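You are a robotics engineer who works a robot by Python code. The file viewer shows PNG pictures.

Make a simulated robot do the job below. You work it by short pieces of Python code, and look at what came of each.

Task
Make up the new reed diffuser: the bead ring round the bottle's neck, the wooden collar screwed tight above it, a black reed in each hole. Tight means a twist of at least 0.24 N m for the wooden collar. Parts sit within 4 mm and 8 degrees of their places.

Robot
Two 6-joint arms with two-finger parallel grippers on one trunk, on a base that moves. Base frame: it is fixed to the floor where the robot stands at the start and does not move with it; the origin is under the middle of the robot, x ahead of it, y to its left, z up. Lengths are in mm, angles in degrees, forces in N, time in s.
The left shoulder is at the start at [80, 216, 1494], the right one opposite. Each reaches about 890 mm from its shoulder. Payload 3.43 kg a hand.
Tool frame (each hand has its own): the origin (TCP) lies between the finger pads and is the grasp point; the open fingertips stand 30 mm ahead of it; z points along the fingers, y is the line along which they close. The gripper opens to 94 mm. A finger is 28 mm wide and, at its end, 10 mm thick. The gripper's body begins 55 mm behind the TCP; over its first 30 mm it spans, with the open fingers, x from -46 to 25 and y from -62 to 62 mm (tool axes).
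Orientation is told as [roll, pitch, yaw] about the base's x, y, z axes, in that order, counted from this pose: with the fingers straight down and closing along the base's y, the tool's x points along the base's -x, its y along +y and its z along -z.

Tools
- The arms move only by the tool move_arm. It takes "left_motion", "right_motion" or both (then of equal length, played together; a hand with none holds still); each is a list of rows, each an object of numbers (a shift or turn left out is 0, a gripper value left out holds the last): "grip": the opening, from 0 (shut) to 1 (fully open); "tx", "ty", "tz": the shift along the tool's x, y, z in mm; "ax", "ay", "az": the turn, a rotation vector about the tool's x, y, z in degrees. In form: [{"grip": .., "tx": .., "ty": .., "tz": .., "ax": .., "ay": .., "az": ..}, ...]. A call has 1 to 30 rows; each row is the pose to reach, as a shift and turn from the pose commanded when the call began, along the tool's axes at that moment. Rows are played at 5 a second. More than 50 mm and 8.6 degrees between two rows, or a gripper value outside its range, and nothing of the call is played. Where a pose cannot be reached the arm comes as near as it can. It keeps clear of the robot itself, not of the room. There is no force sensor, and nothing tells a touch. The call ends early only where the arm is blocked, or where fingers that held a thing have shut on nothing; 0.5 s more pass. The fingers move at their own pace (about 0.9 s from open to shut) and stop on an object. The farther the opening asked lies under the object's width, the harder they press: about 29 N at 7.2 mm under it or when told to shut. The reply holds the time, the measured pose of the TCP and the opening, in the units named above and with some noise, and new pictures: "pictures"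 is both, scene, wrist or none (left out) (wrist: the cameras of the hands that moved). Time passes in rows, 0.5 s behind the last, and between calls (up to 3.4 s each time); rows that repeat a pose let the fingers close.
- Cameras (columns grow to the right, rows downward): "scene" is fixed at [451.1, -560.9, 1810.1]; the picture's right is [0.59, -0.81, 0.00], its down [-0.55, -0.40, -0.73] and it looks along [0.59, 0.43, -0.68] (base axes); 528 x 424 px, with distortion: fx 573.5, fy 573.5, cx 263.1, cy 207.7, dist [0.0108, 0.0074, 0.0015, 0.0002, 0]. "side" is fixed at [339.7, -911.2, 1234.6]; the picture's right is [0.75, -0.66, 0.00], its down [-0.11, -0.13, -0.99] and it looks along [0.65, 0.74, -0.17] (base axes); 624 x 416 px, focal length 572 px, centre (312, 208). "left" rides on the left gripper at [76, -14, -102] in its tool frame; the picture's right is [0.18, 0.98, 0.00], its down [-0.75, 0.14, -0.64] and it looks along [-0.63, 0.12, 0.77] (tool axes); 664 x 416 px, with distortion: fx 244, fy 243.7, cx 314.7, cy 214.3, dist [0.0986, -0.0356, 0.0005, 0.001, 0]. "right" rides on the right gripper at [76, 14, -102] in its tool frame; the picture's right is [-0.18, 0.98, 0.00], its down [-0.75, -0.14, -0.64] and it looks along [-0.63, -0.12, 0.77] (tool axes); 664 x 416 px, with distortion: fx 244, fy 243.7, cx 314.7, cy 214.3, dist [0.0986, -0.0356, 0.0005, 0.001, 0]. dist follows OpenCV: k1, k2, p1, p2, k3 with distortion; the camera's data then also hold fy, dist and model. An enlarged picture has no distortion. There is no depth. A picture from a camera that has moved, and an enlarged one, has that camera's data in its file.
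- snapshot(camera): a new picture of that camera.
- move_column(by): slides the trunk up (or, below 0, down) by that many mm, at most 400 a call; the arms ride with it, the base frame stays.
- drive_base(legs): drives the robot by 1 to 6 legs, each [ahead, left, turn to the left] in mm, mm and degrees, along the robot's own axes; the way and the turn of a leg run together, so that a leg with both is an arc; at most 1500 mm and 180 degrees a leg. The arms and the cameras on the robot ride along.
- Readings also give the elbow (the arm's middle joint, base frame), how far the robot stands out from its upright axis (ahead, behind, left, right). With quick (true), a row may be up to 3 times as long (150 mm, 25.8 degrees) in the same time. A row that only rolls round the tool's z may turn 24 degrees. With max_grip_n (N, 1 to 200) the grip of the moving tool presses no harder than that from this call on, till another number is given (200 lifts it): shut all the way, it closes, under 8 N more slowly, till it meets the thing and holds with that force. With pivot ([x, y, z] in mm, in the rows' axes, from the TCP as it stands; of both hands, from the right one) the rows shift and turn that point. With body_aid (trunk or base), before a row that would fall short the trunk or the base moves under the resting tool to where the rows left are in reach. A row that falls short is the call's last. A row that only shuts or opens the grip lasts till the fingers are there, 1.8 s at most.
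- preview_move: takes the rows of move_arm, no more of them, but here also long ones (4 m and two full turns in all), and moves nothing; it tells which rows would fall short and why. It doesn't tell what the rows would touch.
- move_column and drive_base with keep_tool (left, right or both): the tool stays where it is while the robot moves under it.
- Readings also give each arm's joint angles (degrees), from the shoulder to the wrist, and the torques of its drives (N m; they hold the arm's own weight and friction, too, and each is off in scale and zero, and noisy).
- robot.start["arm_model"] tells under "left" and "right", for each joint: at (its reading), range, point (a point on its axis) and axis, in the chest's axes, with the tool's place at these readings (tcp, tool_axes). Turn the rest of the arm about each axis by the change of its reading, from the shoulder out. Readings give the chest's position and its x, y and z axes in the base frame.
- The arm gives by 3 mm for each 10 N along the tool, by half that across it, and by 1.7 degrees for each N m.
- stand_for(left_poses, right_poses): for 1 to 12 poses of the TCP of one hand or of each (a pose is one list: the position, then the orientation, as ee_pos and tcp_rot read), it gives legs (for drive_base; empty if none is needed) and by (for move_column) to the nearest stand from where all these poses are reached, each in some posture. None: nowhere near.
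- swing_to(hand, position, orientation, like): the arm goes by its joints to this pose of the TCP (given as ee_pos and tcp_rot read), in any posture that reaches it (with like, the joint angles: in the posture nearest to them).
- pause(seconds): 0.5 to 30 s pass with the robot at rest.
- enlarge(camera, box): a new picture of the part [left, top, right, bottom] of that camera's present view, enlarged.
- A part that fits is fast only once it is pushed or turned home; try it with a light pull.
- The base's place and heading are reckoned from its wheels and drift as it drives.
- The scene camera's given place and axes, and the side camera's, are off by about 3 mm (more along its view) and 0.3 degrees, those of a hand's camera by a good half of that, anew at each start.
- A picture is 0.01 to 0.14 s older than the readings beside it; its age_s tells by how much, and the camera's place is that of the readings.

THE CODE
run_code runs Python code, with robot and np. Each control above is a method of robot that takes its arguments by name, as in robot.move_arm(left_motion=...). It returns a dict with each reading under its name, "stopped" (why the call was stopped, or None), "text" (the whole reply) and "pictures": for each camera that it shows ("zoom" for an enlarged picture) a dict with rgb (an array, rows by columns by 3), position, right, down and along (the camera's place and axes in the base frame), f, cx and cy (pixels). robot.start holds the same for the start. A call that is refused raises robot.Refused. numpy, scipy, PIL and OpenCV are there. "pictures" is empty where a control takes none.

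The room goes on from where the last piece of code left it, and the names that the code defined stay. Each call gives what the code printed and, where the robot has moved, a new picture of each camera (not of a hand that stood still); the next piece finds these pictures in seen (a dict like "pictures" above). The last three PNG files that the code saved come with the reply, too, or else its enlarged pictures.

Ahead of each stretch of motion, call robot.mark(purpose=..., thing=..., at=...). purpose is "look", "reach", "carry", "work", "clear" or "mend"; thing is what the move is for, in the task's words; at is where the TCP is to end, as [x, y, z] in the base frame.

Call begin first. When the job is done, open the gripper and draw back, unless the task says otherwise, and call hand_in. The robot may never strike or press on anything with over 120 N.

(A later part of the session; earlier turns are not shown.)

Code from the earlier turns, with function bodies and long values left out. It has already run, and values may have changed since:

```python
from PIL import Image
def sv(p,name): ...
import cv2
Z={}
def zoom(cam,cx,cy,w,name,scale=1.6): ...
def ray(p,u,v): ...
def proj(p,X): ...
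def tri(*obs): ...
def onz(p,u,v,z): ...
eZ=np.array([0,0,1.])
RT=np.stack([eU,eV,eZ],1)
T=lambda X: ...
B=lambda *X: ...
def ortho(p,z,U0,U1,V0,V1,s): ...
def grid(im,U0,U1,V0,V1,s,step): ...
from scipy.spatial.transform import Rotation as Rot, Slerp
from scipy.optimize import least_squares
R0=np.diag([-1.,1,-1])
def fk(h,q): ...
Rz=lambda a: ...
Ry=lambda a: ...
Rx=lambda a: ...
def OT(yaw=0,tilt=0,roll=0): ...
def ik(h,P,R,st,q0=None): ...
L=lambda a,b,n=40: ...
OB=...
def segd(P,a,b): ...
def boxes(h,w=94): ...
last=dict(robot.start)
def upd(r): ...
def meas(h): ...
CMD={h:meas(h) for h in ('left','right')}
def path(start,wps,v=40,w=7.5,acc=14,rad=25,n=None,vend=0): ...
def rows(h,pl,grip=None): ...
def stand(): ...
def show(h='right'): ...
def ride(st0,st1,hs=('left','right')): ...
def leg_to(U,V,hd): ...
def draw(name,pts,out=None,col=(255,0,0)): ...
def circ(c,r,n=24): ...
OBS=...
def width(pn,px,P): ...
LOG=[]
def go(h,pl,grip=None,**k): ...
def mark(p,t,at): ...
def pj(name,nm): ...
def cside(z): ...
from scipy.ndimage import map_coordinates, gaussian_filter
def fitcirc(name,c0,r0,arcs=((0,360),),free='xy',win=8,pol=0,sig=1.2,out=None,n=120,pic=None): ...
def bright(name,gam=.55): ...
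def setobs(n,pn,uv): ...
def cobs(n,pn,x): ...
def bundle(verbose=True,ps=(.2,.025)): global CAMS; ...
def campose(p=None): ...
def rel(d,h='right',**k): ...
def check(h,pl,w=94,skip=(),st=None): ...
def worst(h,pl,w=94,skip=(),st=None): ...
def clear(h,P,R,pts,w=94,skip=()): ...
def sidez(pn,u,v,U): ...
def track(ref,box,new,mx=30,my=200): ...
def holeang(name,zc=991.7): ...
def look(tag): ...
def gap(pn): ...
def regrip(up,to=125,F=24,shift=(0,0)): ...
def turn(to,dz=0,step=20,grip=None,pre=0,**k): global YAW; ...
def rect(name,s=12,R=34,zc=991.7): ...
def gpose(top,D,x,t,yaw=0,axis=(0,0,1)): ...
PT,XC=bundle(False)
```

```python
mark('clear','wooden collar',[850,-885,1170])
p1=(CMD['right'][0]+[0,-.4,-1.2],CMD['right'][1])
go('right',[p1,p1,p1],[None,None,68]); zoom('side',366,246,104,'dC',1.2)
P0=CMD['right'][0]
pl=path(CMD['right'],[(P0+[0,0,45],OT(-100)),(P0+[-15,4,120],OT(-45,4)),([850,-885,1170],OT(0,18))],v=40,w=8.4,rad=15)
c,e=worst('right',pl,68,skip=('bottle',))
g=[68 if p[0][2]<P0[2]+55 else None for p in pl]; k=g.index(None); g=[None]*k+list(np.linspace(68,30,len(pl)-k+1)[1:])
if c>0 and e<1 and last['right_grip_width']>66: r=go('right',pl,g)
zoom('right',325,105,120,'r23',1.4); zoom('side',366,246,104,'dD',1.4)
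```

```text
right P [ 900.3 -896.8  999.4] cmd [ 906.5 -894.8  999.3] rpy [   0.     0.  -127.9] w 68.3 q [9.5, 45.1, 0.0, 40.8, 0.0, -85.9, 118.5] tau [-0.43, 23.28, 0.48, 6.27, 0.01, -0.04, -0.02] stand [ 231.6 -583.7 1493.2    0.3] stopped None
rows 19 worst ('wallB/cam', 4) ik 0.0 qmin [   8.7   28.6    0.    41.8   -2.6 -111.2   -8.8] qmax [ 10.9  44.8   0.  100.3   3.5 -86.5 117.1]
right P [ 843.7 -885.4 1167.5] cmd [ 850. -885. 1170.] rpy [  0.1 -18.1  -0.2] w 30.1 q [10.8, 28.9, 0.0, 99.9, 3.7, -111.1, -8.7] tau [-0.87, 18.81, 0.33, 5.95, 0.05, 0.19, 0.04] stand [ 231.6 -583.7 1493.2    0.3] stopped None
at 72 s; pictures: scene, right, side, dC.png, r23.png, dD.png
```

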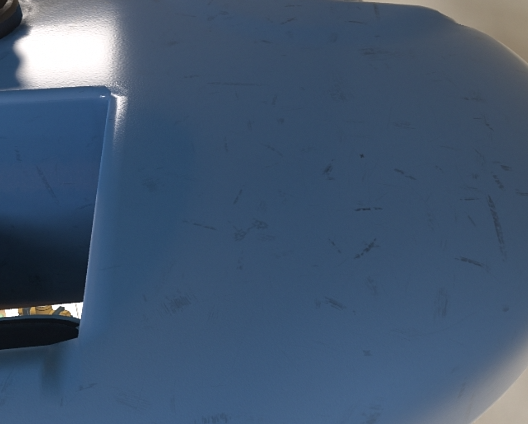

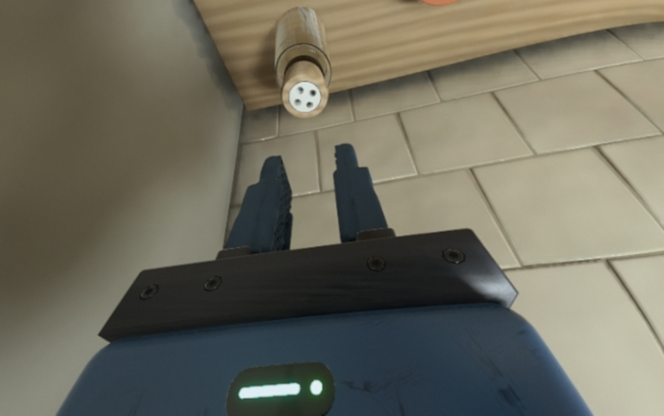

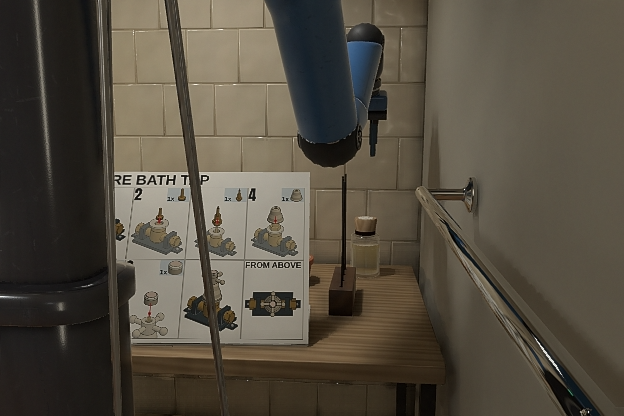

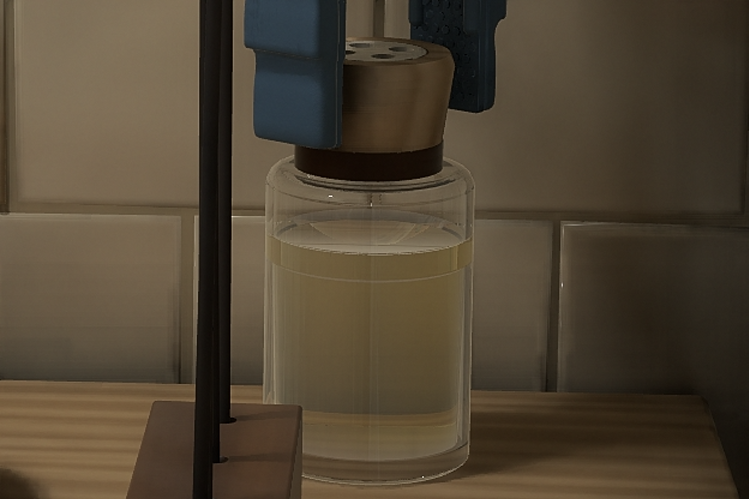

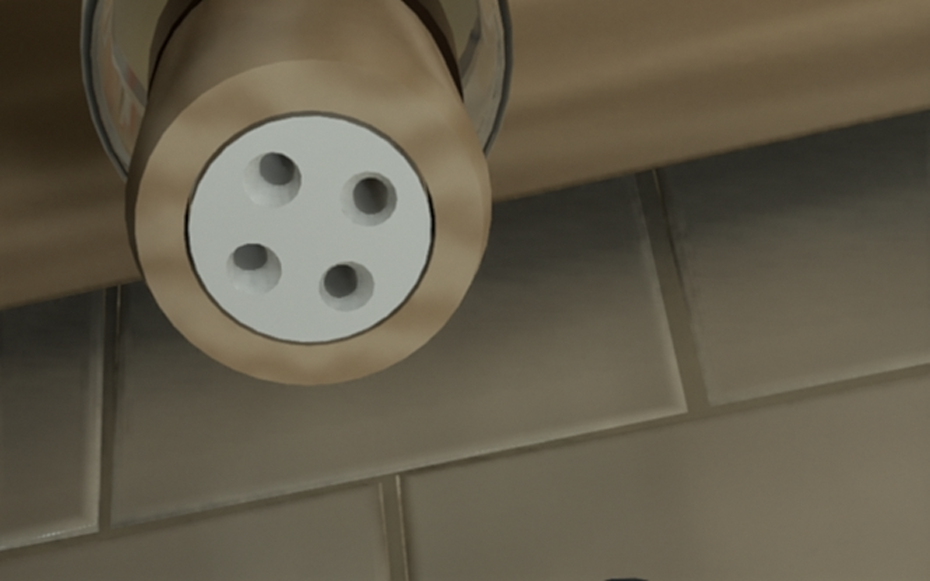

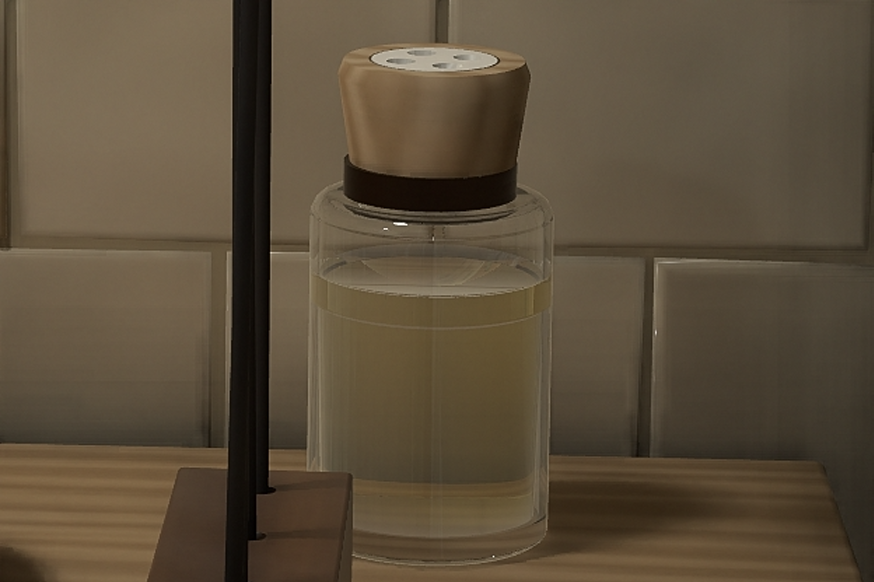

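```python
zoom('right',305,97,110,'r24',1.6)
CC={}
def capfit(n,uv,r=17.05,zc=991.7,**k):
    x=fitcirc(n,T(onz(n,*uv,zc)),r,free='xyz',**k); CC[n]=x[:3]; return x
capfit('r9',(436,445),win=8); capfit('r22',(387,312),r=17.55,pol=1,win=6); capfit('r19',(386,300),r=17.55,pol=1,win=6); capfit('r24',(531,335),r=17.55,pol=1,win=10); capfit('sb',(506,174),zc=990,win=3); capfit('r17',(386,280),win=6)
def rc(n,s=18,R=16):
    c=CC[n]; im=ortho(Z[n],c[2],c[0]-R,c[0]+R,c[1]-R,c[1]+R,1/s)[:2*R*s-1,:2*R*s-1].astype(float).mean(2)
    im=np.log(im+8); im=im-gaussian_filter(im,50); return np.clip(150+im*330,0,255).astype(np.uint8)
Image.fromarray(np.vstack([np.hstack([rc(n) for n in ('r9','r22')]),np.hstack([rc(n) for n in ('r19','r24')])])).save('cmp.png')
for n in CC: d=campose(Z[n])[0]-CC[n]; print(n,d,np.round(d[:2]/d[2]*100))
```

```text
r9 circle [ 899.76 -896.75  991.54   17.05] res px 0.17
r22 circle [ 900.47 -892.86  998.48   17.55] res px 0.17
r19 circle [ 900.84 -893.28  993.47   17.55] res px 0.09
r24 circle [ 896.86 -895.81  992.27   17.55] res px 0.21
sb circle [ 891.04 -900.06  991.15   17.05] res px 0.22
r17 circle [ 902.14 -894.56  992.7    17.05] res px 0.08
r9 [-75.6  17.1 100.1] [-76.  17.]
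r22 [ 58.5  49.6 110.6] [53. 45.]
r19 [ 34.1  68.3 113.5] [30. 60.]
r24 [-157.4   23.7  250.2] [-63.   9.]
sb [-957.4  183.3  818.9] [-117.   22.]
r17 [ 30.  -70.9 119.6] [ 25. -59.]
at 72 s; pictures: r24.png, cmp.png
```

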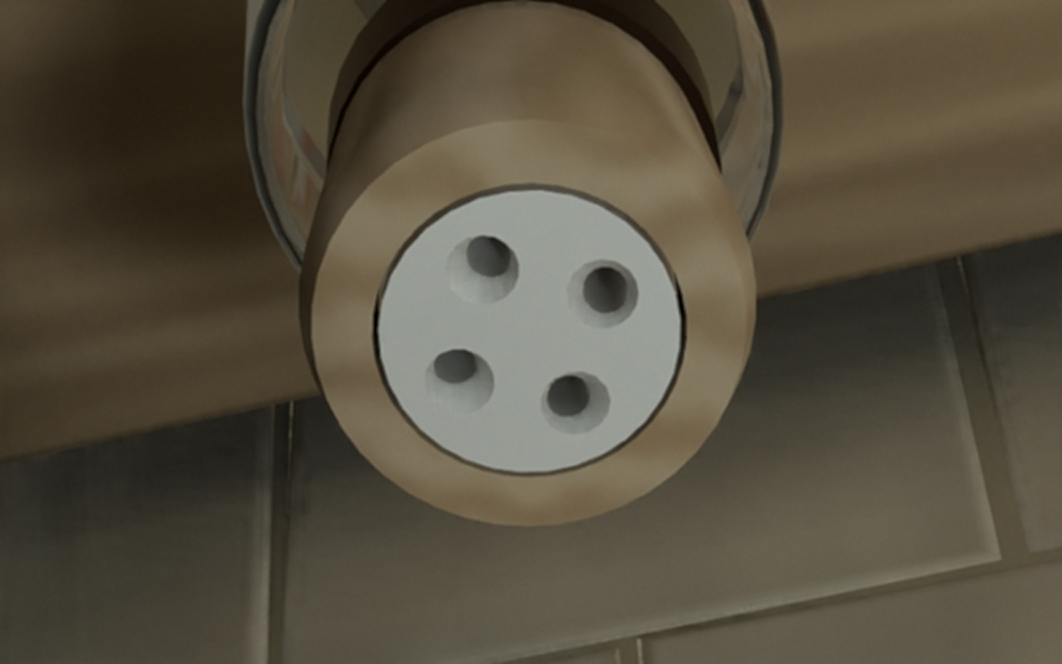

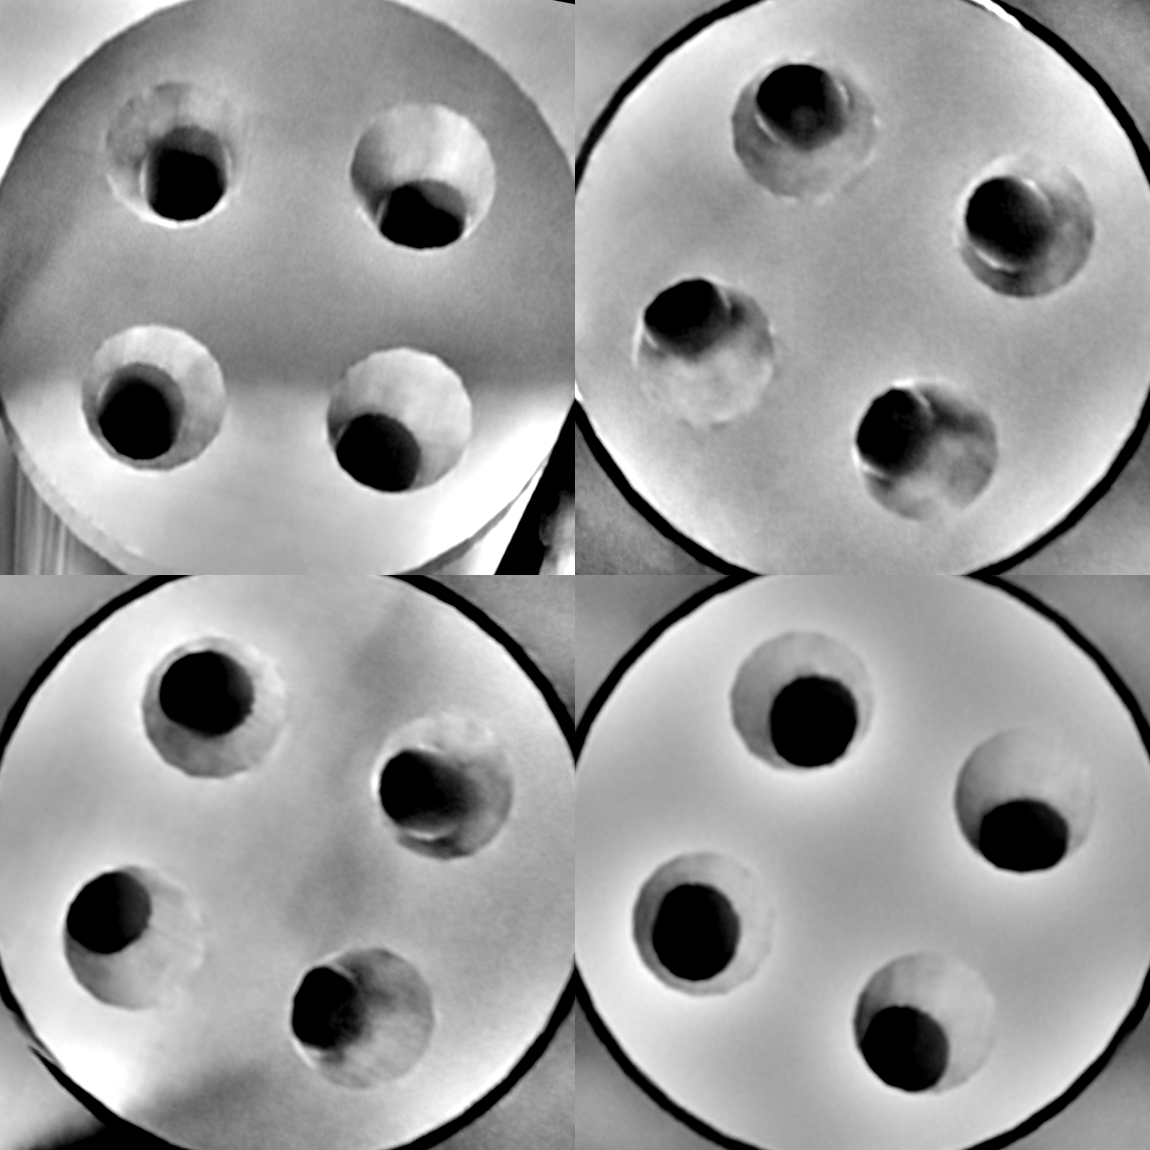

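```python
aa=np.radians(np.arange(0,360,7.5))
def holecurves(c,phi,sh):
    rho,al,ga,rb,h,be=sh; er=np.array([np.cos(phi),np.sin(phi),0]); et=np.array([-er[1],er[0],0])
    ax=eZ+np.tan(np.radians(al))*et+np.tan(np.radians(ga))*er; ax/=np.linalg.norm(ax)
    e1=np.cross(et,ax); e1/=np.linalg.norm(e1); e2=np.cross(ax,e1); D=np.cos(aa)[:,None]*e1+np.sin(aa)[:,None]*e2
    m=c+rho*er; bore=m-h*ax+rb*D; g=ax+np.tan(np.radians(be))*D; mouth=bore+g*((c[2]-bore[:,2])/g[:,2])[:,None]
    return mouth,bore,m,ax
pics={'r9':39,'r19':22.5,'r22':17,'r24':17,'sb':38.6,'r17':24}
G={n:gaussian_filter(np.log(Z[n]['rgb'].mean(2)+8.),1.0) for n in pics}
x=np.r_[9.7,8,0,2.45,2.2,35,np.concatenate([[0,0,v] for v in pics.values()])]
def curves(x):
    out=[]
    for i,n in enumerate(pics):
        dx,dy,ph=x[6+3*i:9+3*i]
        for k in range(4):
            mo,bo,_,_=holecurves(CC[n]+[dx,dy,0],np.radians(ph+90*k),x[:6]); out.append((n,proj(Z[n],mo@RT.T),proj(Z[n],bo@RT.T)))
    return out
for w in (4,3,2,2):
    E=[];N=[];W=[]
    for n,mo,bo in curves(x):
        for j,uv in enumerate((mo,bo)):
            t=np.roll(uv,-1,0)-np.roll(uv,1,0); nn=np.stack([t[:,1],-t[:,0]],1); nn/=np.linalg.norm(nn,axis=1)[:,None]; nn*=np.sign(((uv-uv.mean(0))*nn).sum(1))[:,None]
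            s=np.arange(-w,w+.01,.2); Q=uv[:,None]+s[None,:,None]*nn[:,None]; d=np.gradient(map_coordinates(G[n],[Q[...,1],Q[...,0]],order=1),axis=1); d=gaussian_filter(d,[0,2])
            d=np.abs(d) if j==0 else d; k=d.argmax(1); wt=np.clip(d.max(1)/.006,0,1)*((k>0)&(k<len(s)-1))
            if j==1: wt*=np.array([cv2.pointPolygonTest(mo.astype(np.float32),tuple(map(float,p)),True)>3.5 for p in uv])
            else: wt*=np.array([abs(cv2.pointPolygonTest(bo.astype(np.float32),tuple(map(float,p)),True)+1.5)>2.5 for p in uv])
            E.append(Q[np.arange(len(uv)),k]);N.append(nn);W.append(wt)
    E=np.vstack(E);N=np.vstack(N);W=np.concatenate(W)
    so=least_squares(lambda x:((np.vstack([np.vstack(c[1:]) for c in curves(x)])-E)*N).sum(1)*W,x,loss='cauchy',f_scale=.5); x=so.x
    with np.printoptions(precision=2): print(x,np.median(np.abs(so.fun[W>.5])))
HS=x[:6].copy(); PHI=x[6+3*3+2]
ims=[]
for n in ('r9','r24'):
    u,v=proj(Z[n],B(CC[n]))[0].astype(int); im=cv2.resize(bright(n,.8)[v-130:v+130,u-140:u+140],None,fx=2.2,fy=2.2,interpolation=cv2.INTER_CUBIC)
    for m,mo,bo in curves(x):
        if m==n:
            for p in np.vstack([mo,bo])[::2]: cv2.circle(im,tuple((((p-[u-140,v-130]+.5)*2.2-.5)*8).astype(int).tolist()),6,(255,0,0),-1,cv2.LINE_AA,3)
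    ims.append(im)
Image.fromarray(np.hstack(ims)).save('cmp.png')
```

```text
[ 9.59  9.81  0.05  2.43  2.03 35.52  0.06  0.   36.84  0.02 -0.02 22.95 -0.01 -0.04 18.19  0.07 -0.03 18.07  0.01 -0.05 35.93 -0.02  0.02 24.2 ] 0.341522782518399
[ 9.59  9.8   0.05  2.43  2.01 35.74  0.07 -0.02 36.67  0.03 -0.02 22.96 -0.01 -0.03 18.34  0.07 -0.03 18.04  0.02 -0.05 35.91 -0.02  0.01 24.17] 0.3094213923085379
[ 9.58  9.87  0.08  2.44  2.01 35.63  0.07 -0.03 36.63  0.03 -0.01 22.92 -0.01 -0.03 18.3   0.06 -0.03 18.04  0.02 -0.05 35.9  -0.02  0.02 24.15] 0.23804716832539197
[ 9.58  9.89  0.08  2.44  2.01 35.58  0.07 -0.03 36.65  0.03 -0.02 22.95 -0.01 -0.03 18.28  0.07 -0.03 18.05  0.02 -0.05 35.91 -0.02  0.02 24.14] 0.20972068687180817
at 72 s; pictures: cmp.png
```

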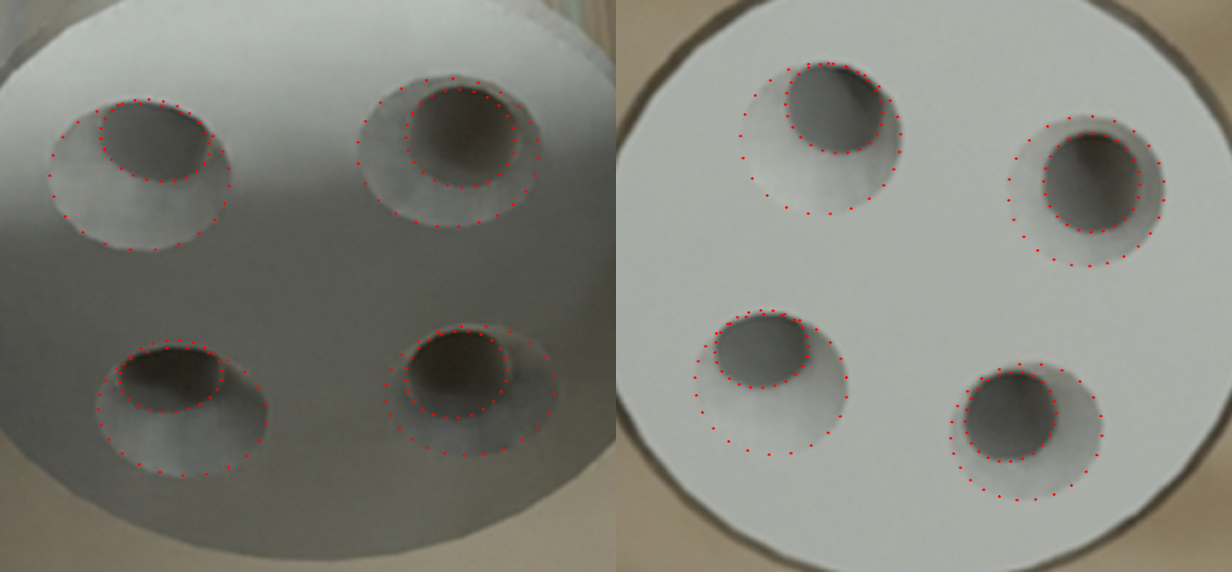

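```python
HS[1]=10; HS[2]=0; PHI=18.1; CAP=np.array([898.8,-895.8,991.9]); RL=240
def hole(k,c=None): _,_,m,ax=holecurves(CAP if c is None else c,np.radians(PHI+90*'FLNR'.index(k)),HS); return m,ax
unit=lambda v: np.array(v,float)/np.linalg.norm(v)
def align(a,b): v=np.cross(a,b); s=np.linalg.norm(v); return Rot.from_rotvec(v/max(s,1e-12)*np.arctan2(s,a@b)).as_matrix()
def fclear(P,R,w,others):
    if not others: return 99
    O=np.vstack([L(hole(k)[0],hole(k)[0]+hole(k)[1]*115,60) for k in others]); Lc=(O-P)@R; o=[]
    for lo,hi in (([-14,-w/2-10.5,4],[14,w/2+10.5,31.5]),([-14.5,-w/2-14.5,-55],[14.5,w/2+14.5,5])):
        o.append(np.linalg.norm(np.maximum(0,np.maximum(np.array(lo)-Lc,Lc-np.array(hi))),axis=1).min()-2)
    return round(min(o),1)
for Uc in (150,165):
  st=[Uc,-583,1493.5,.3]; print('Uc',Uc); done=[]
  for n,D,x_,t,k in (('t4',42,-8,22,'R'),('t3',36,-8,21,'F'),('t2',36,-8,20,'N'),('t1',32,-7,18,'L')):
    a=unit(PT[n]-PT['b'+n[1]]); P,R=gpose(PT[n],D,x_,t,0,a); tipt=R.T@(PT[n]-RL*a-P)
    q,e,pts=ik('right',P+a*52,R,st); print(' ',n,k,'lifted',round(q[5],1),round(e,1),clear('right',P,R,ik('right',P,R,st)[2],26,skip=('reeds',))[0])
    for yaw in (-30,-15,0,15,30):
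        m,ax=hole(k); Ri=align(eZ,ax)@Rz(yaw)@align(a,eZ)@R; o=[]
        for s in (12,-128):
            Pi=m+ax*s-Ri@tipt; q,e,pts=ik('right',Pi,Ri,st); o.append((int(q[3]),int(q[5]),round(float(e),1),clear('right',Pi,Ri,pts,14,skip=('reeds','bottle'))[0][1]))
        fc=fclear(Pi,Ri,12,done); Pi=m+ax*6-Ri@tipt; d=Ri.T@(m-Pi)-[76,14,-102]
        print('     yaw',yaw,o,'fingers',fc,'view',round(np.degrees(np.arctan2(-d[0],d[2]))+.8,1))
    done.append(k)
```

```text
Uc 150
  t4 R lifted -112.7 0.0 ('card/body', 24)
     yaw -30 [(39, -94, 0.0, 19), (33, -79, 0.0, 42)] fingers 99 view 2.1
     yaw -15 [(45, -95, 0.0, 32), (40, -80, 0.0, 55)] fingers 99 view 2.1
     yaw 0 [(46, -95, 0.0, 44), (41, -81, 0.0, 68)] fingers 99 view 2.1
     yaw 15 [(43, -95, 0.0, 32), (38, -80, 0.0, 55)] fingers 99 view 2.1
     yaw 30 [(33, -93, 0.0, 20), (25, -77, 0.0, 43)] fingers 99 view 2.1
  t3 F lifted -112.7 0.0 ('card/body', 14)
     yaw -30 [(77, -99, 0.0, 80), (62, -78, 0.0, 52)] fingers 12.3 view 1.7
     yaw -15 [(80, -99, 0.0, 92), (65, -78, 0.0, 52)] fingers 8.6 view 1.7
     yaw 0 [(81, -99, 0.0, 98), (66, -78, 0.0, 57)] fingers 5.1 view 1.7
     yaw 15 [(80, -100, 0.0, 92), (65, -79, 0.0, 66)] fingers 4.5 view 1.7
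     yaw 30 [(76, -102, 0.0, 80), (61, -81, 0.0, 72)] fingers 4.7 view 1.7
  t2 N lifted -111.5 0.0 ('card/body', 32)
     yaw -30 [(61, -103, 0.0, 30), (53, -86, 0.0, 53)] fingers 5.5 view 3.2
     yaw -15 [(62, -102, 0.0, 21), (54, -86, 0.0, 44)] fingers 9.4 view 3.2
     yaw 0 [(60, -102, 0.0, 13), (52, -85, 0.0, 36)] fingers 12.9 view 3.2
     yaw 15 [(55, -101, 0.0, -8), (47, -85, 0.0, 14)] fingers 14.9 view 3.2
     yaw 30 [(47, -101, 0.0, -28), (37, -84, 0.0, -5)] fingers 15.3 view 3.2
  t1 L lifted -110.2 0.0 ('card/cam', 28)
     yaw -30 [(90, -103, 0.0, 76), (74, -81, 0.0, 62)] fingers 5.3 view 3.1
     yaw -15 [(91, -102, 0.0, 73), (75, -80, 0.0, 68)] fingers 7.9 view 3.1
     yaw 0 [(91, -102, 0.0, 70), (74, -80, 0.0, 75)] fingers 4.9 view 3.1
     yaw 15 [(89, -103, 0.0, 53), (72, -81, 0.0, 61)] fingers 5.0 view 3.1
     yaw 30 [(85, -104, 0.0, 33), (68, -83, 0.0, 41)] fingers 5.1 view 3.1
Uc 165
  t4 R lifted -113.2 0.0 ('card/body', 24)
     yaw -30 [(48, -98, 0.0, 19), (43, -84, 0.0, 42)] fingers 99 view 2.1
     yaw -15 [(53, -99, 0.0, 32), (49, -84, 0.0, 55)] fingers 99 view 2.1
     yaw 0 [(54, -99, 0.0, 44), (50, -85, 0.0, 68)] fingers 99 view 2.1
     yaw 15 [(51, -99, 0.0, 32), (47, -85, 0.0, 55)] fingers 99 view 2.1
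     yaw 30 [(44, -98, 0.0, 20), (39, -84, 0.0, 43)] fingers 99 view 2.1
  t3 F lifted -113.6 0.0 ('card/body', 14)
     yaw -30 [(81, -101, 0.0, 80), (67, -81, 0.0, 43)] fingers 12.3 view 1.7
     yaw -15 [(84, -101, 0.0, 92), (70, -80, 0.0, 44)] fingers 8.6 view 1.7
     yaw 0 [(85, -101, 0.0, 98), (71, -80, 0.0, 50)] fingers 5.1 view 1.7
     yaw 15 [(84, -102, 0.0, 92), (70, -82, 0.0, 58)] fingers 4.5 view 1.7
     yaw 30 [(81, -104, 0.0, 80), (66, -84, 0.0, 70)] fingers 4.7 view 1.7
  t2 N lifted -112.6 0.0 ('card/body', 32)
     yaw -30 [(66, -105, 0.0, 30), (59, -89, 0.0, 53)] fingers 5.5 view 3.2
     yaw -15 [(67, -105, 0.0, 21), (60, -88, 0.0, 44)] fingers 9.4 view 3.2
     yaw 0 [(65, -105, 0.0, 13), (58, -88, 0.0, 36)] fingers 12.9 view 3.2
     yaw 15 [(61, -104, 0.0, -8), (54, -88, 0.0, 14)] fingers 14.9 view 3.2
     yaw 30 [(54, -104, 0.0, -28), (46, -88, 0.0, -5)] fingers 15.3 view 3.2
  t1 L lifted -111.6 0.0 ('card/cam', 28)
     yaw -30 [(94, -105, 0.0, 76), (78, -83, 0.0, 55)] fingers 5.3 view 3.1
     yaw -15 [(95, -104, 0.0, 73), (79, -82, 0.0, 62)] fingers 7.9 view 3.1
     yaw 0 [(95, -104, 0.0, 70), (79, -82, 0.0, 70)] fingers 4.9 view 3.1
     yaw 15 [(93, -105, 0.0, 53), (76, -83, 0.0, 61)] fingers 5.0 view 3.1
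     yaw 30 [(89, -106, 0.0, 33), (72, -85, 0.0, 41)] fingers 5.1 view 3.1
at 72 s; pictures: none, as the robot has not moved
```

```python
mark('reach','black reed',gpose(PT['t4'],42,-8,22)[0])
st0=np.array(stand()); r=upd(robot.drive_base(legs=[[-82,0,0]])); st1=np.array(stand()); print(st1-st0,last['robot x, y, heading']); show()
z=zoom('right',370,120,340,'r25',1.8); draw('r25',[PT[n] for n in ('t1','t2','t3','t4','k3','k4','b1','spike','tbr')]+[CAP]); pj('r25',['t1','t2','t3','t4','k3','k4','b1','spike','tbr'])
```

```text
[-89.3   1.   -0.2  -0.3] [514.6, -314.8, 44.1]
right P [ 758.8 -883.7 1172. ] cmd [ 850. -885. 1170.] rpy [  0.2 -18.2  -0.1] w 30.1 q [10.7, 28.9, 0.0, 100.0, 3.6, -111.2, -8.6] tau [-0.24, 18.34, 0.39, 5.66, 0.12, 0.3, -0.02] stand [ 142.3 -582.7 1493.     0. ] stopped None
{'t1': [556.0, 366.0], 't2': [569.0, 102.0], 't3': [545.0, -224.0], 't4': [451.0, -1026.0], 'k3': [531.0, -4.0], 'k4': [398.0, 21.0], 'b1': [457.0, -64.0], 'spike': [991.0, 325.0], 'tbr': [230.0, 457.0]}
at 74 s; pictures: scene, right, left, side, r25.png
```

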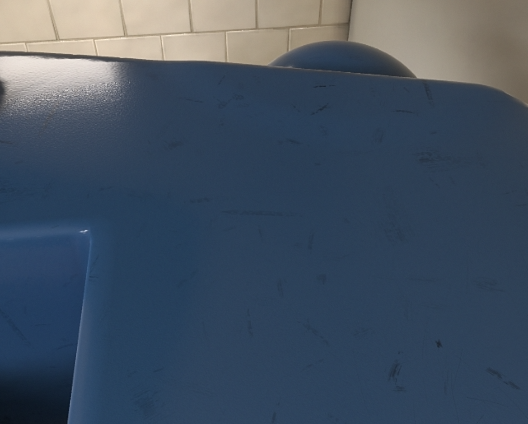

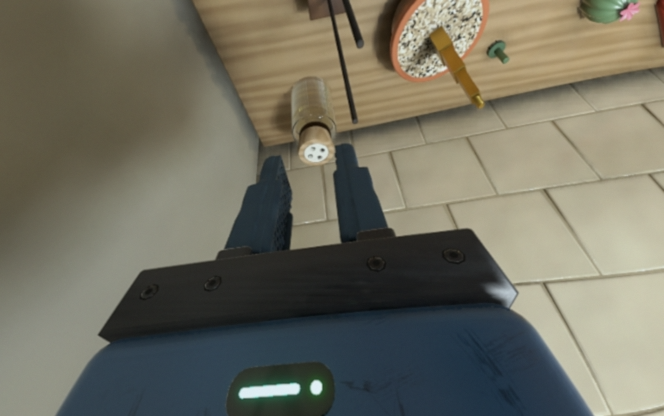

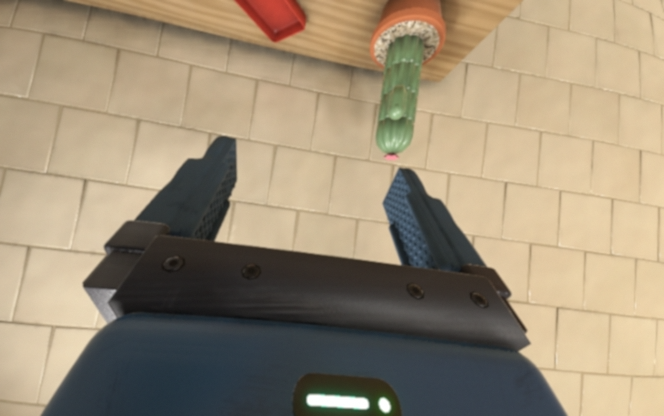

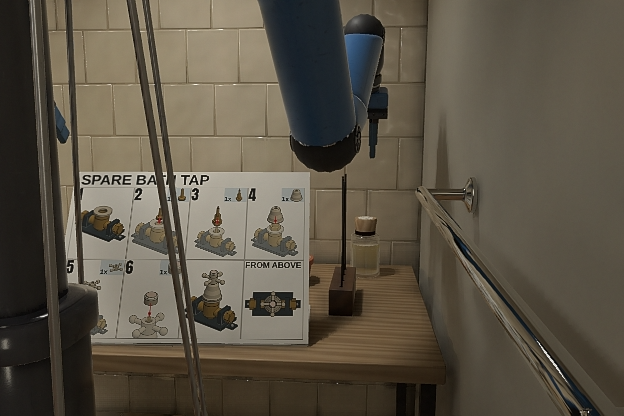

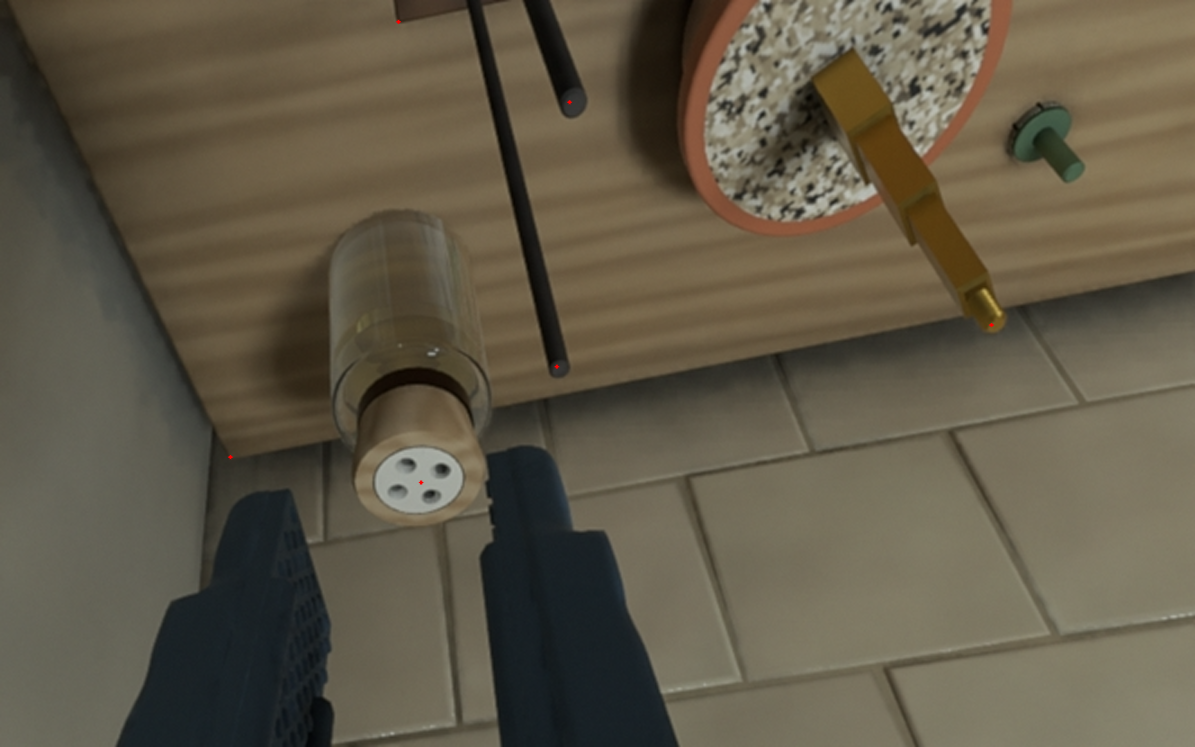

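```python
# camera axes in the tool frame, averaged over the readings so far
prs=[('r7',None)]
At=np.array([[-.18,.98,0],[-.75,-.14,-.64],[-.63,-.12,.77]]).T
al=unit([-76*.633/76,-14.2*.633/76,.765]); ri=unit(np.cross([0,0,-1],al)); ri*=np.sign(ri[1]); At=np.stack([ri,np.cross(al,ri),al],1)
def hand(p=None):
    C,A=campose(p); R=Rot.from_matrix(A@At.T).as_matrix(); return C-R@[74.7,16,-102.2],R
P,R=hand(Z['r24']); print(P,Rot.from_matrix(R@R0).as_euler('xyz',degrees=True),LOG[-1][2][0]); P,R=hand(Z['r7']); print(P,Rot.from_matrix(R@R0).as_euler('xyz',degrees=True))
OFF=np.array([-1.3,-2,0]); CMD['right']=(np.array([760.5,-887.5,1168]),OT(-.1,18)); CMD['left']=meas('left')
OB['card']=(OB['card'][0]+[-1,0,0],1)
def reedaxis(n): return unit(PT[n]-PT['b'+n[1]])
Pg,Rg=gpose(PT['t4'],42,-8,22,0,reedaxis('t4')); print(Pg)
pl=path(CMD['right'],[([Pg[0]+40,Pg[1]-2,1160],OT(0,22)),([Pg[0],Pg[1],1142],Rg),(Pg+[0,0,18],Rg)],v=35,rad=20)
c,e=worst('right',pl,30)
if c>7 and e<1:
    r=go('right',pl); z=zoom('right',312,170,130,'r26',1.6); P,R=hand(z); print('hand',P,'top in tool',R.T@(PT['t4']-P)); draw('r26',[PT['t4'],PT['t4']-30*reedaxis('t4')]+[P+R@[x,y,31] for x in (-14,14) for y in (-15,15)])
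    zoom('side',344,180,110,'d26',1.5)
```

```text
[ 841.8 -887.9 1168. ] [  0.3 -17.8  -0.2] [ 843.7 -885.4 1167.5]
[ 894.8 -899.4 1034.8] [ 0.2  0.2 -0.1]
[ 625.2 -856.6 1089.8]
rows 8 worst ('reeds/f2', 10) ik 0.0 qmin [   9.2    3.4    0.   100.1    3.4 -113.4   -8.5] qmax [  10.3   28.6    0.   126.5    3.9 -105.8   -7.1]
right P [ 628.2 -854.  1111.2] cmd [ 625.2 -856.6 1107.8] rpy [  0.  -21.9  -0.1] w 30.1 q [10.0, 2.8, 0.0, 125.5, 3.8, -106.7, -7.9] tau [-0.68, 10.45, 0.51, 5.72, -0.05, 0.2, 0.04] stand [ 149.3 -583.6 1493.7    0. ] stopped None
hand [ 627.9 -853.7 1109.8] top in tool [-13.9  -3.8   9.6]
at 76 s; pictures: scene, right, left, side, r26.png, d26.png
```

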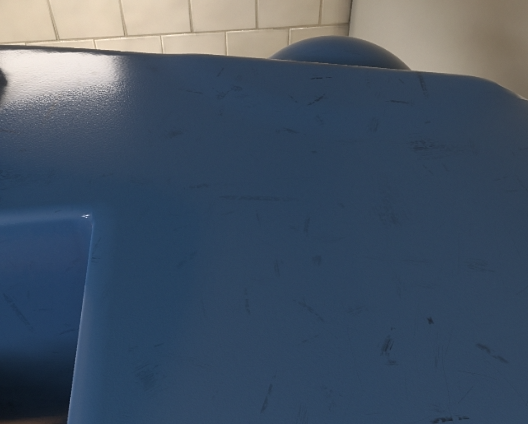

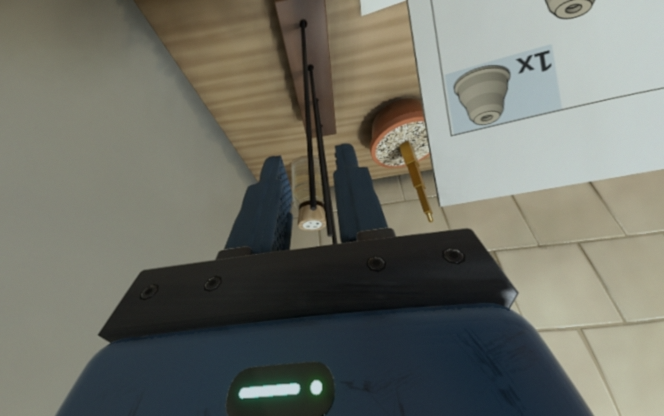

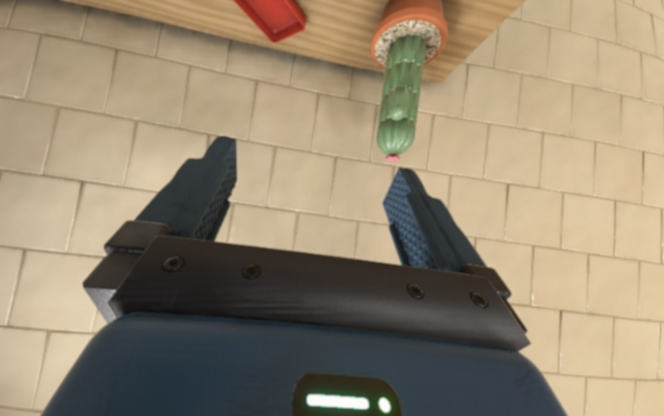

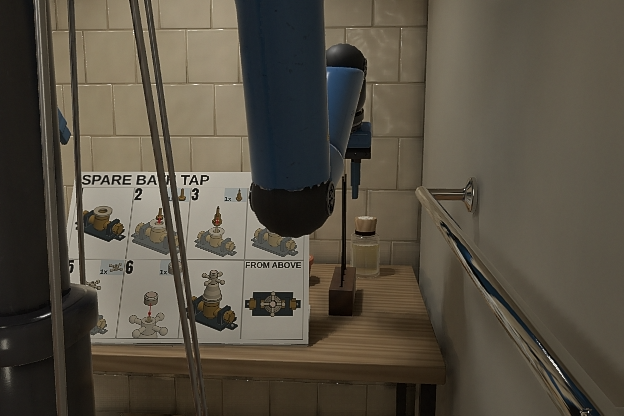

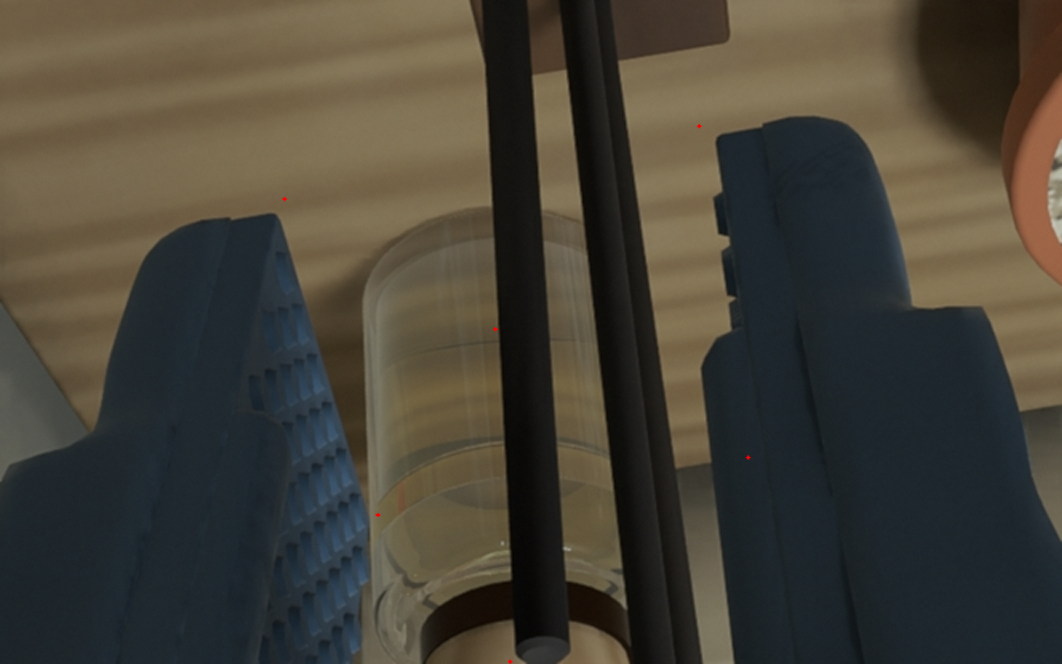

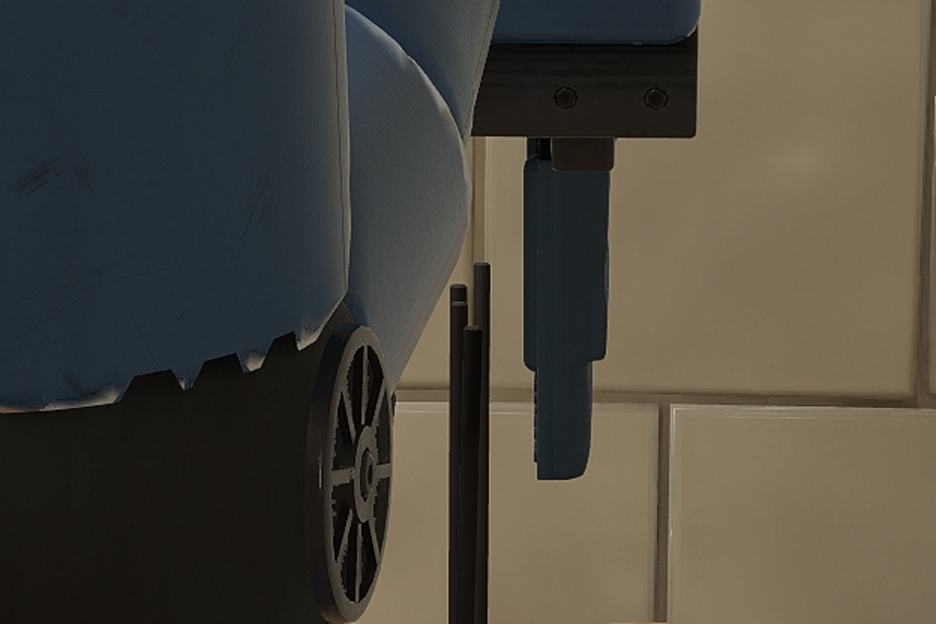

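```python
pl=rel([-3.3,1.5,-20],v=12,acc=7)
r=go('right',pl+[pl[-1]],[None]*len(pl)+[0],max_grip_n=20)
z=zoom('right',312,125,380,'r27',1.8); P,R=hand(z); print('hand',P,Rot.from_matrix(R@R0).as_euler('xyz',degrees=True))
zoom('side',344,235,220,'d27',1.6); zoom('right',312,190,150,'r27b',1.4)
```

```text
right P [ 626.6 -852.3 1089.5] cmd [ 621.9 -855.1 1087.8] rpy [  0.1 -21.8  -0.1] w 2.4 q [9.9, 0.5, 0.0, 123.8, 3.7, -102.8, -8.1] tau [-0.16, 9.77, 0.5, 5.8, -0.08, 0.28, -0.02] stand [ 149.7 -583.6 1493.7    0. ] stopped None
hand [ 624.1 -853.1 1090. ] [  0.1 -21.6   0. ]
at 79 s; pictures: scene, right, side, r27.png, d27.png, r27b.png
```

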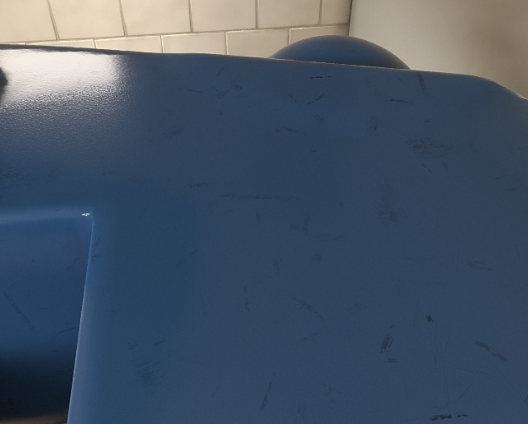

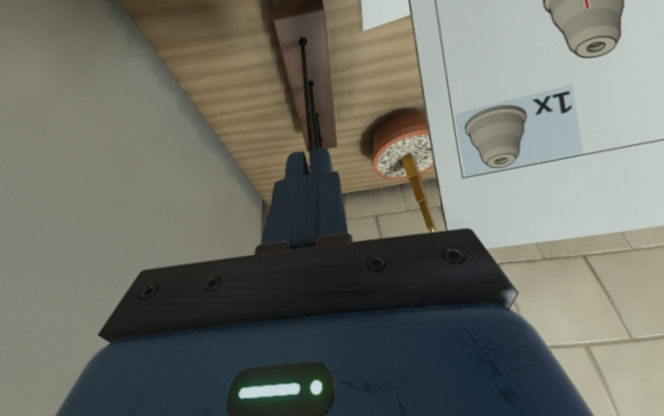

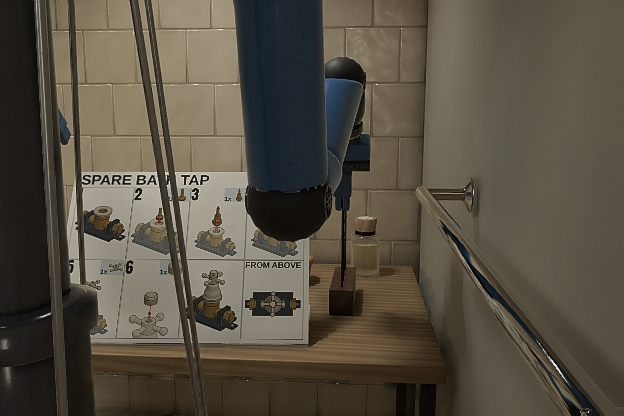

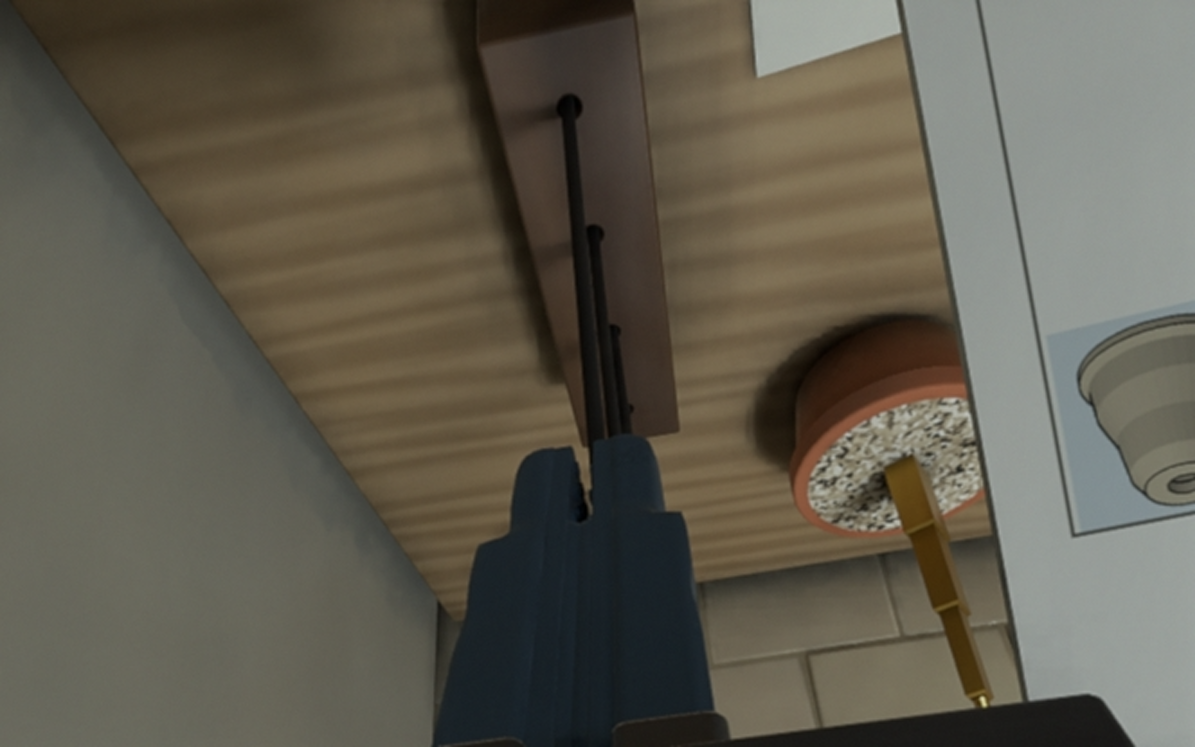

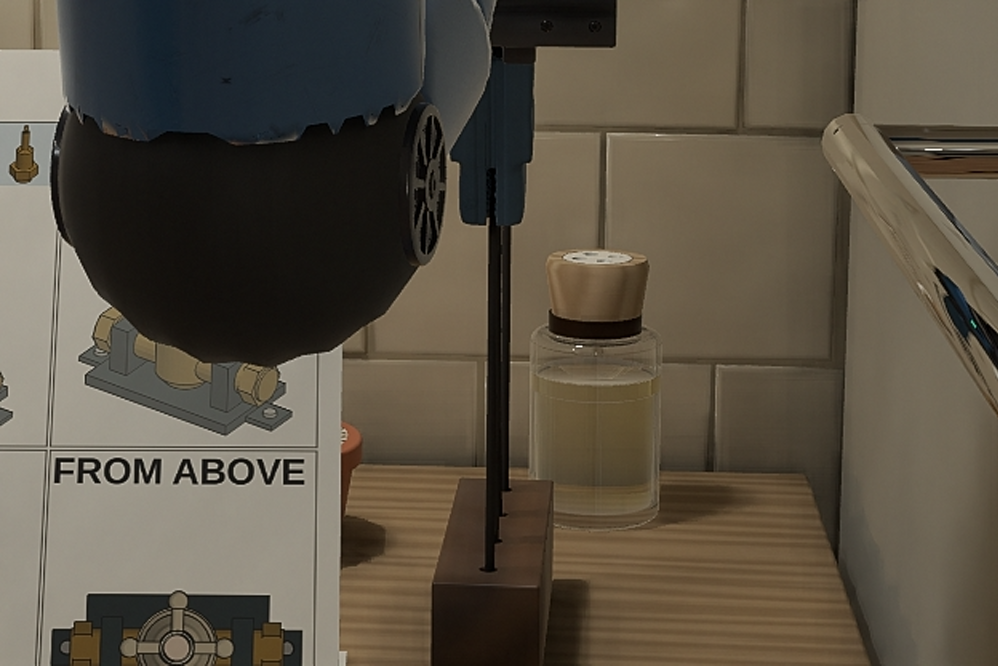

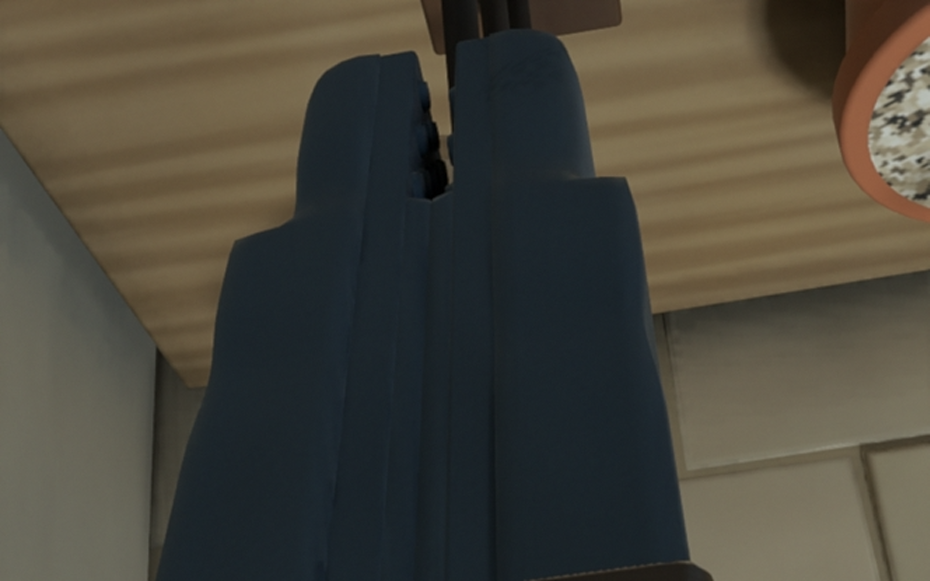

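```python
def sync():
    global OFF
    P,R=hand(); OFF=CMD['right'][0]-P; return P,R
left_reeds=[1,2,3]; placed=[]
def setreeds():
    pts=[L(PT[f't{i}'],PT[f'b{i}'])+[0,1.5,0] for i in left_reeds]+[L(hole(k)[0],hole(k)[0]+hole(k)[1]*115) for k in placed]
    OB['reeds']=(np.vstack(pts),2)
setreeds()
def reedclear(pl,tipt,axt):
    o=[]
    for P,R in pl:
        tip=P-OFF+R@tipt; top=tip+R@axt*RL; S=L(tip,top,120); rr=np.linalg.norm(S[:,:2]-CAP[:2],axis=1)
        db=min(np.hypot(np.maximum(rr-26,0),np.maximum(S[:,2]-992,0)).min(),np.hypot(np.maximum(rr-33,0),np.maximum(S[:,2]-956,0)).min())
        o.append((int(segd(OB['reeds'][0],tip,top).min()-4),int(db),int(tip[2])))
    print('reed: to reeds, to bottle, tip z',o); return min(a[0] for a in o),min(a[1] for a in o)
P,R=sync(); Rc=CMD['right'][1]; dRc=Rc@R.T
top=np.array([PT['t4'][0]-.5,P[1],PT['t4'][2]]); a=unit([0.002,0,1]); axt=R.T@a; tipt=R.T@(top-RL*a-P); print(tipt,axt,OFF)
def at(tip,R): return (np.array(tip,float)-R@tipt+OFF,R)
m,ax=hole('R'); Ri=align(a,ax)@R; t0=P+R@tipt
P0=CMD['right'][0]
pl=path(CMD['right'],[(P0+[0,0,66],Rc),at([672,-886,940],OT(0,23)),at([790,-898,1005],OT(0,20)),at(m+ax*18+[-25,0,8],align(a,unit(ax+.25*eZ))@R),at(m+ax*18,Ri)],v=35,rad=14,acc=10)
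c,e=worst('right',pl,4,skip=('reeds',)); c1,c2=reedclear(pl,tipt,axt); print(robot.preview_move(right_motion=rows('right',pl))['text'])
if c>12 and e<1 and c1>15 and c2>12:
    mark('carry','black reed',m-ax*128-Ri@tipt)
    r=go('right',pl)
    P,R=sync(); u,v=proj(robot.snapshot(camera='right')['pictures']['right'],B(m))[0]; print(u,v)
    z=zoom('right',u,max(v,36),112,'r28',1.5); zoom('side',366,205,90,'d28',1.6); print(P+R@tipt,proj(z,B(P+R@tipt)),proj(z,B(CAP)))
```

```text
[ 64.6  -0.5 215.3] [-0.4  0.  -0.9] [-2.2 -2.  -2.2]
rows 15 worst ('card/body', 29) ik 7.7 qmin [   7.2    0.8    0.    44.6   -1.3 -115.   -10.5] qmax [ 14.   63.9   0.  129.1   6.  -96.   -7.5]
reed: to reeds, to bottle, tip z [(35, 224, 871), (35, 224, 886), (35, 224, 911), (28, 214, 934), (30, 188, 943), (36, 160, 958), (37, 133, 973), (37, 109, 989), (46, 84, 1003), (65, 58, 1008), (88, 35, 1012), (112, 24, 1016), (130, 22, 1014), (140, 18, 1010), (144, 17, 1009)]
right hand would fall short: row 6, 7, 8, 9 (row 6: joint 5 at its end (1 is at the shoulder); short by 12.0 mm and 1.0 degrees; another posture of the arm reaches the last pose; with body_aid the robot looks for a place from which the rows are in reach)
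at 79 s; pictures: scene, side
```

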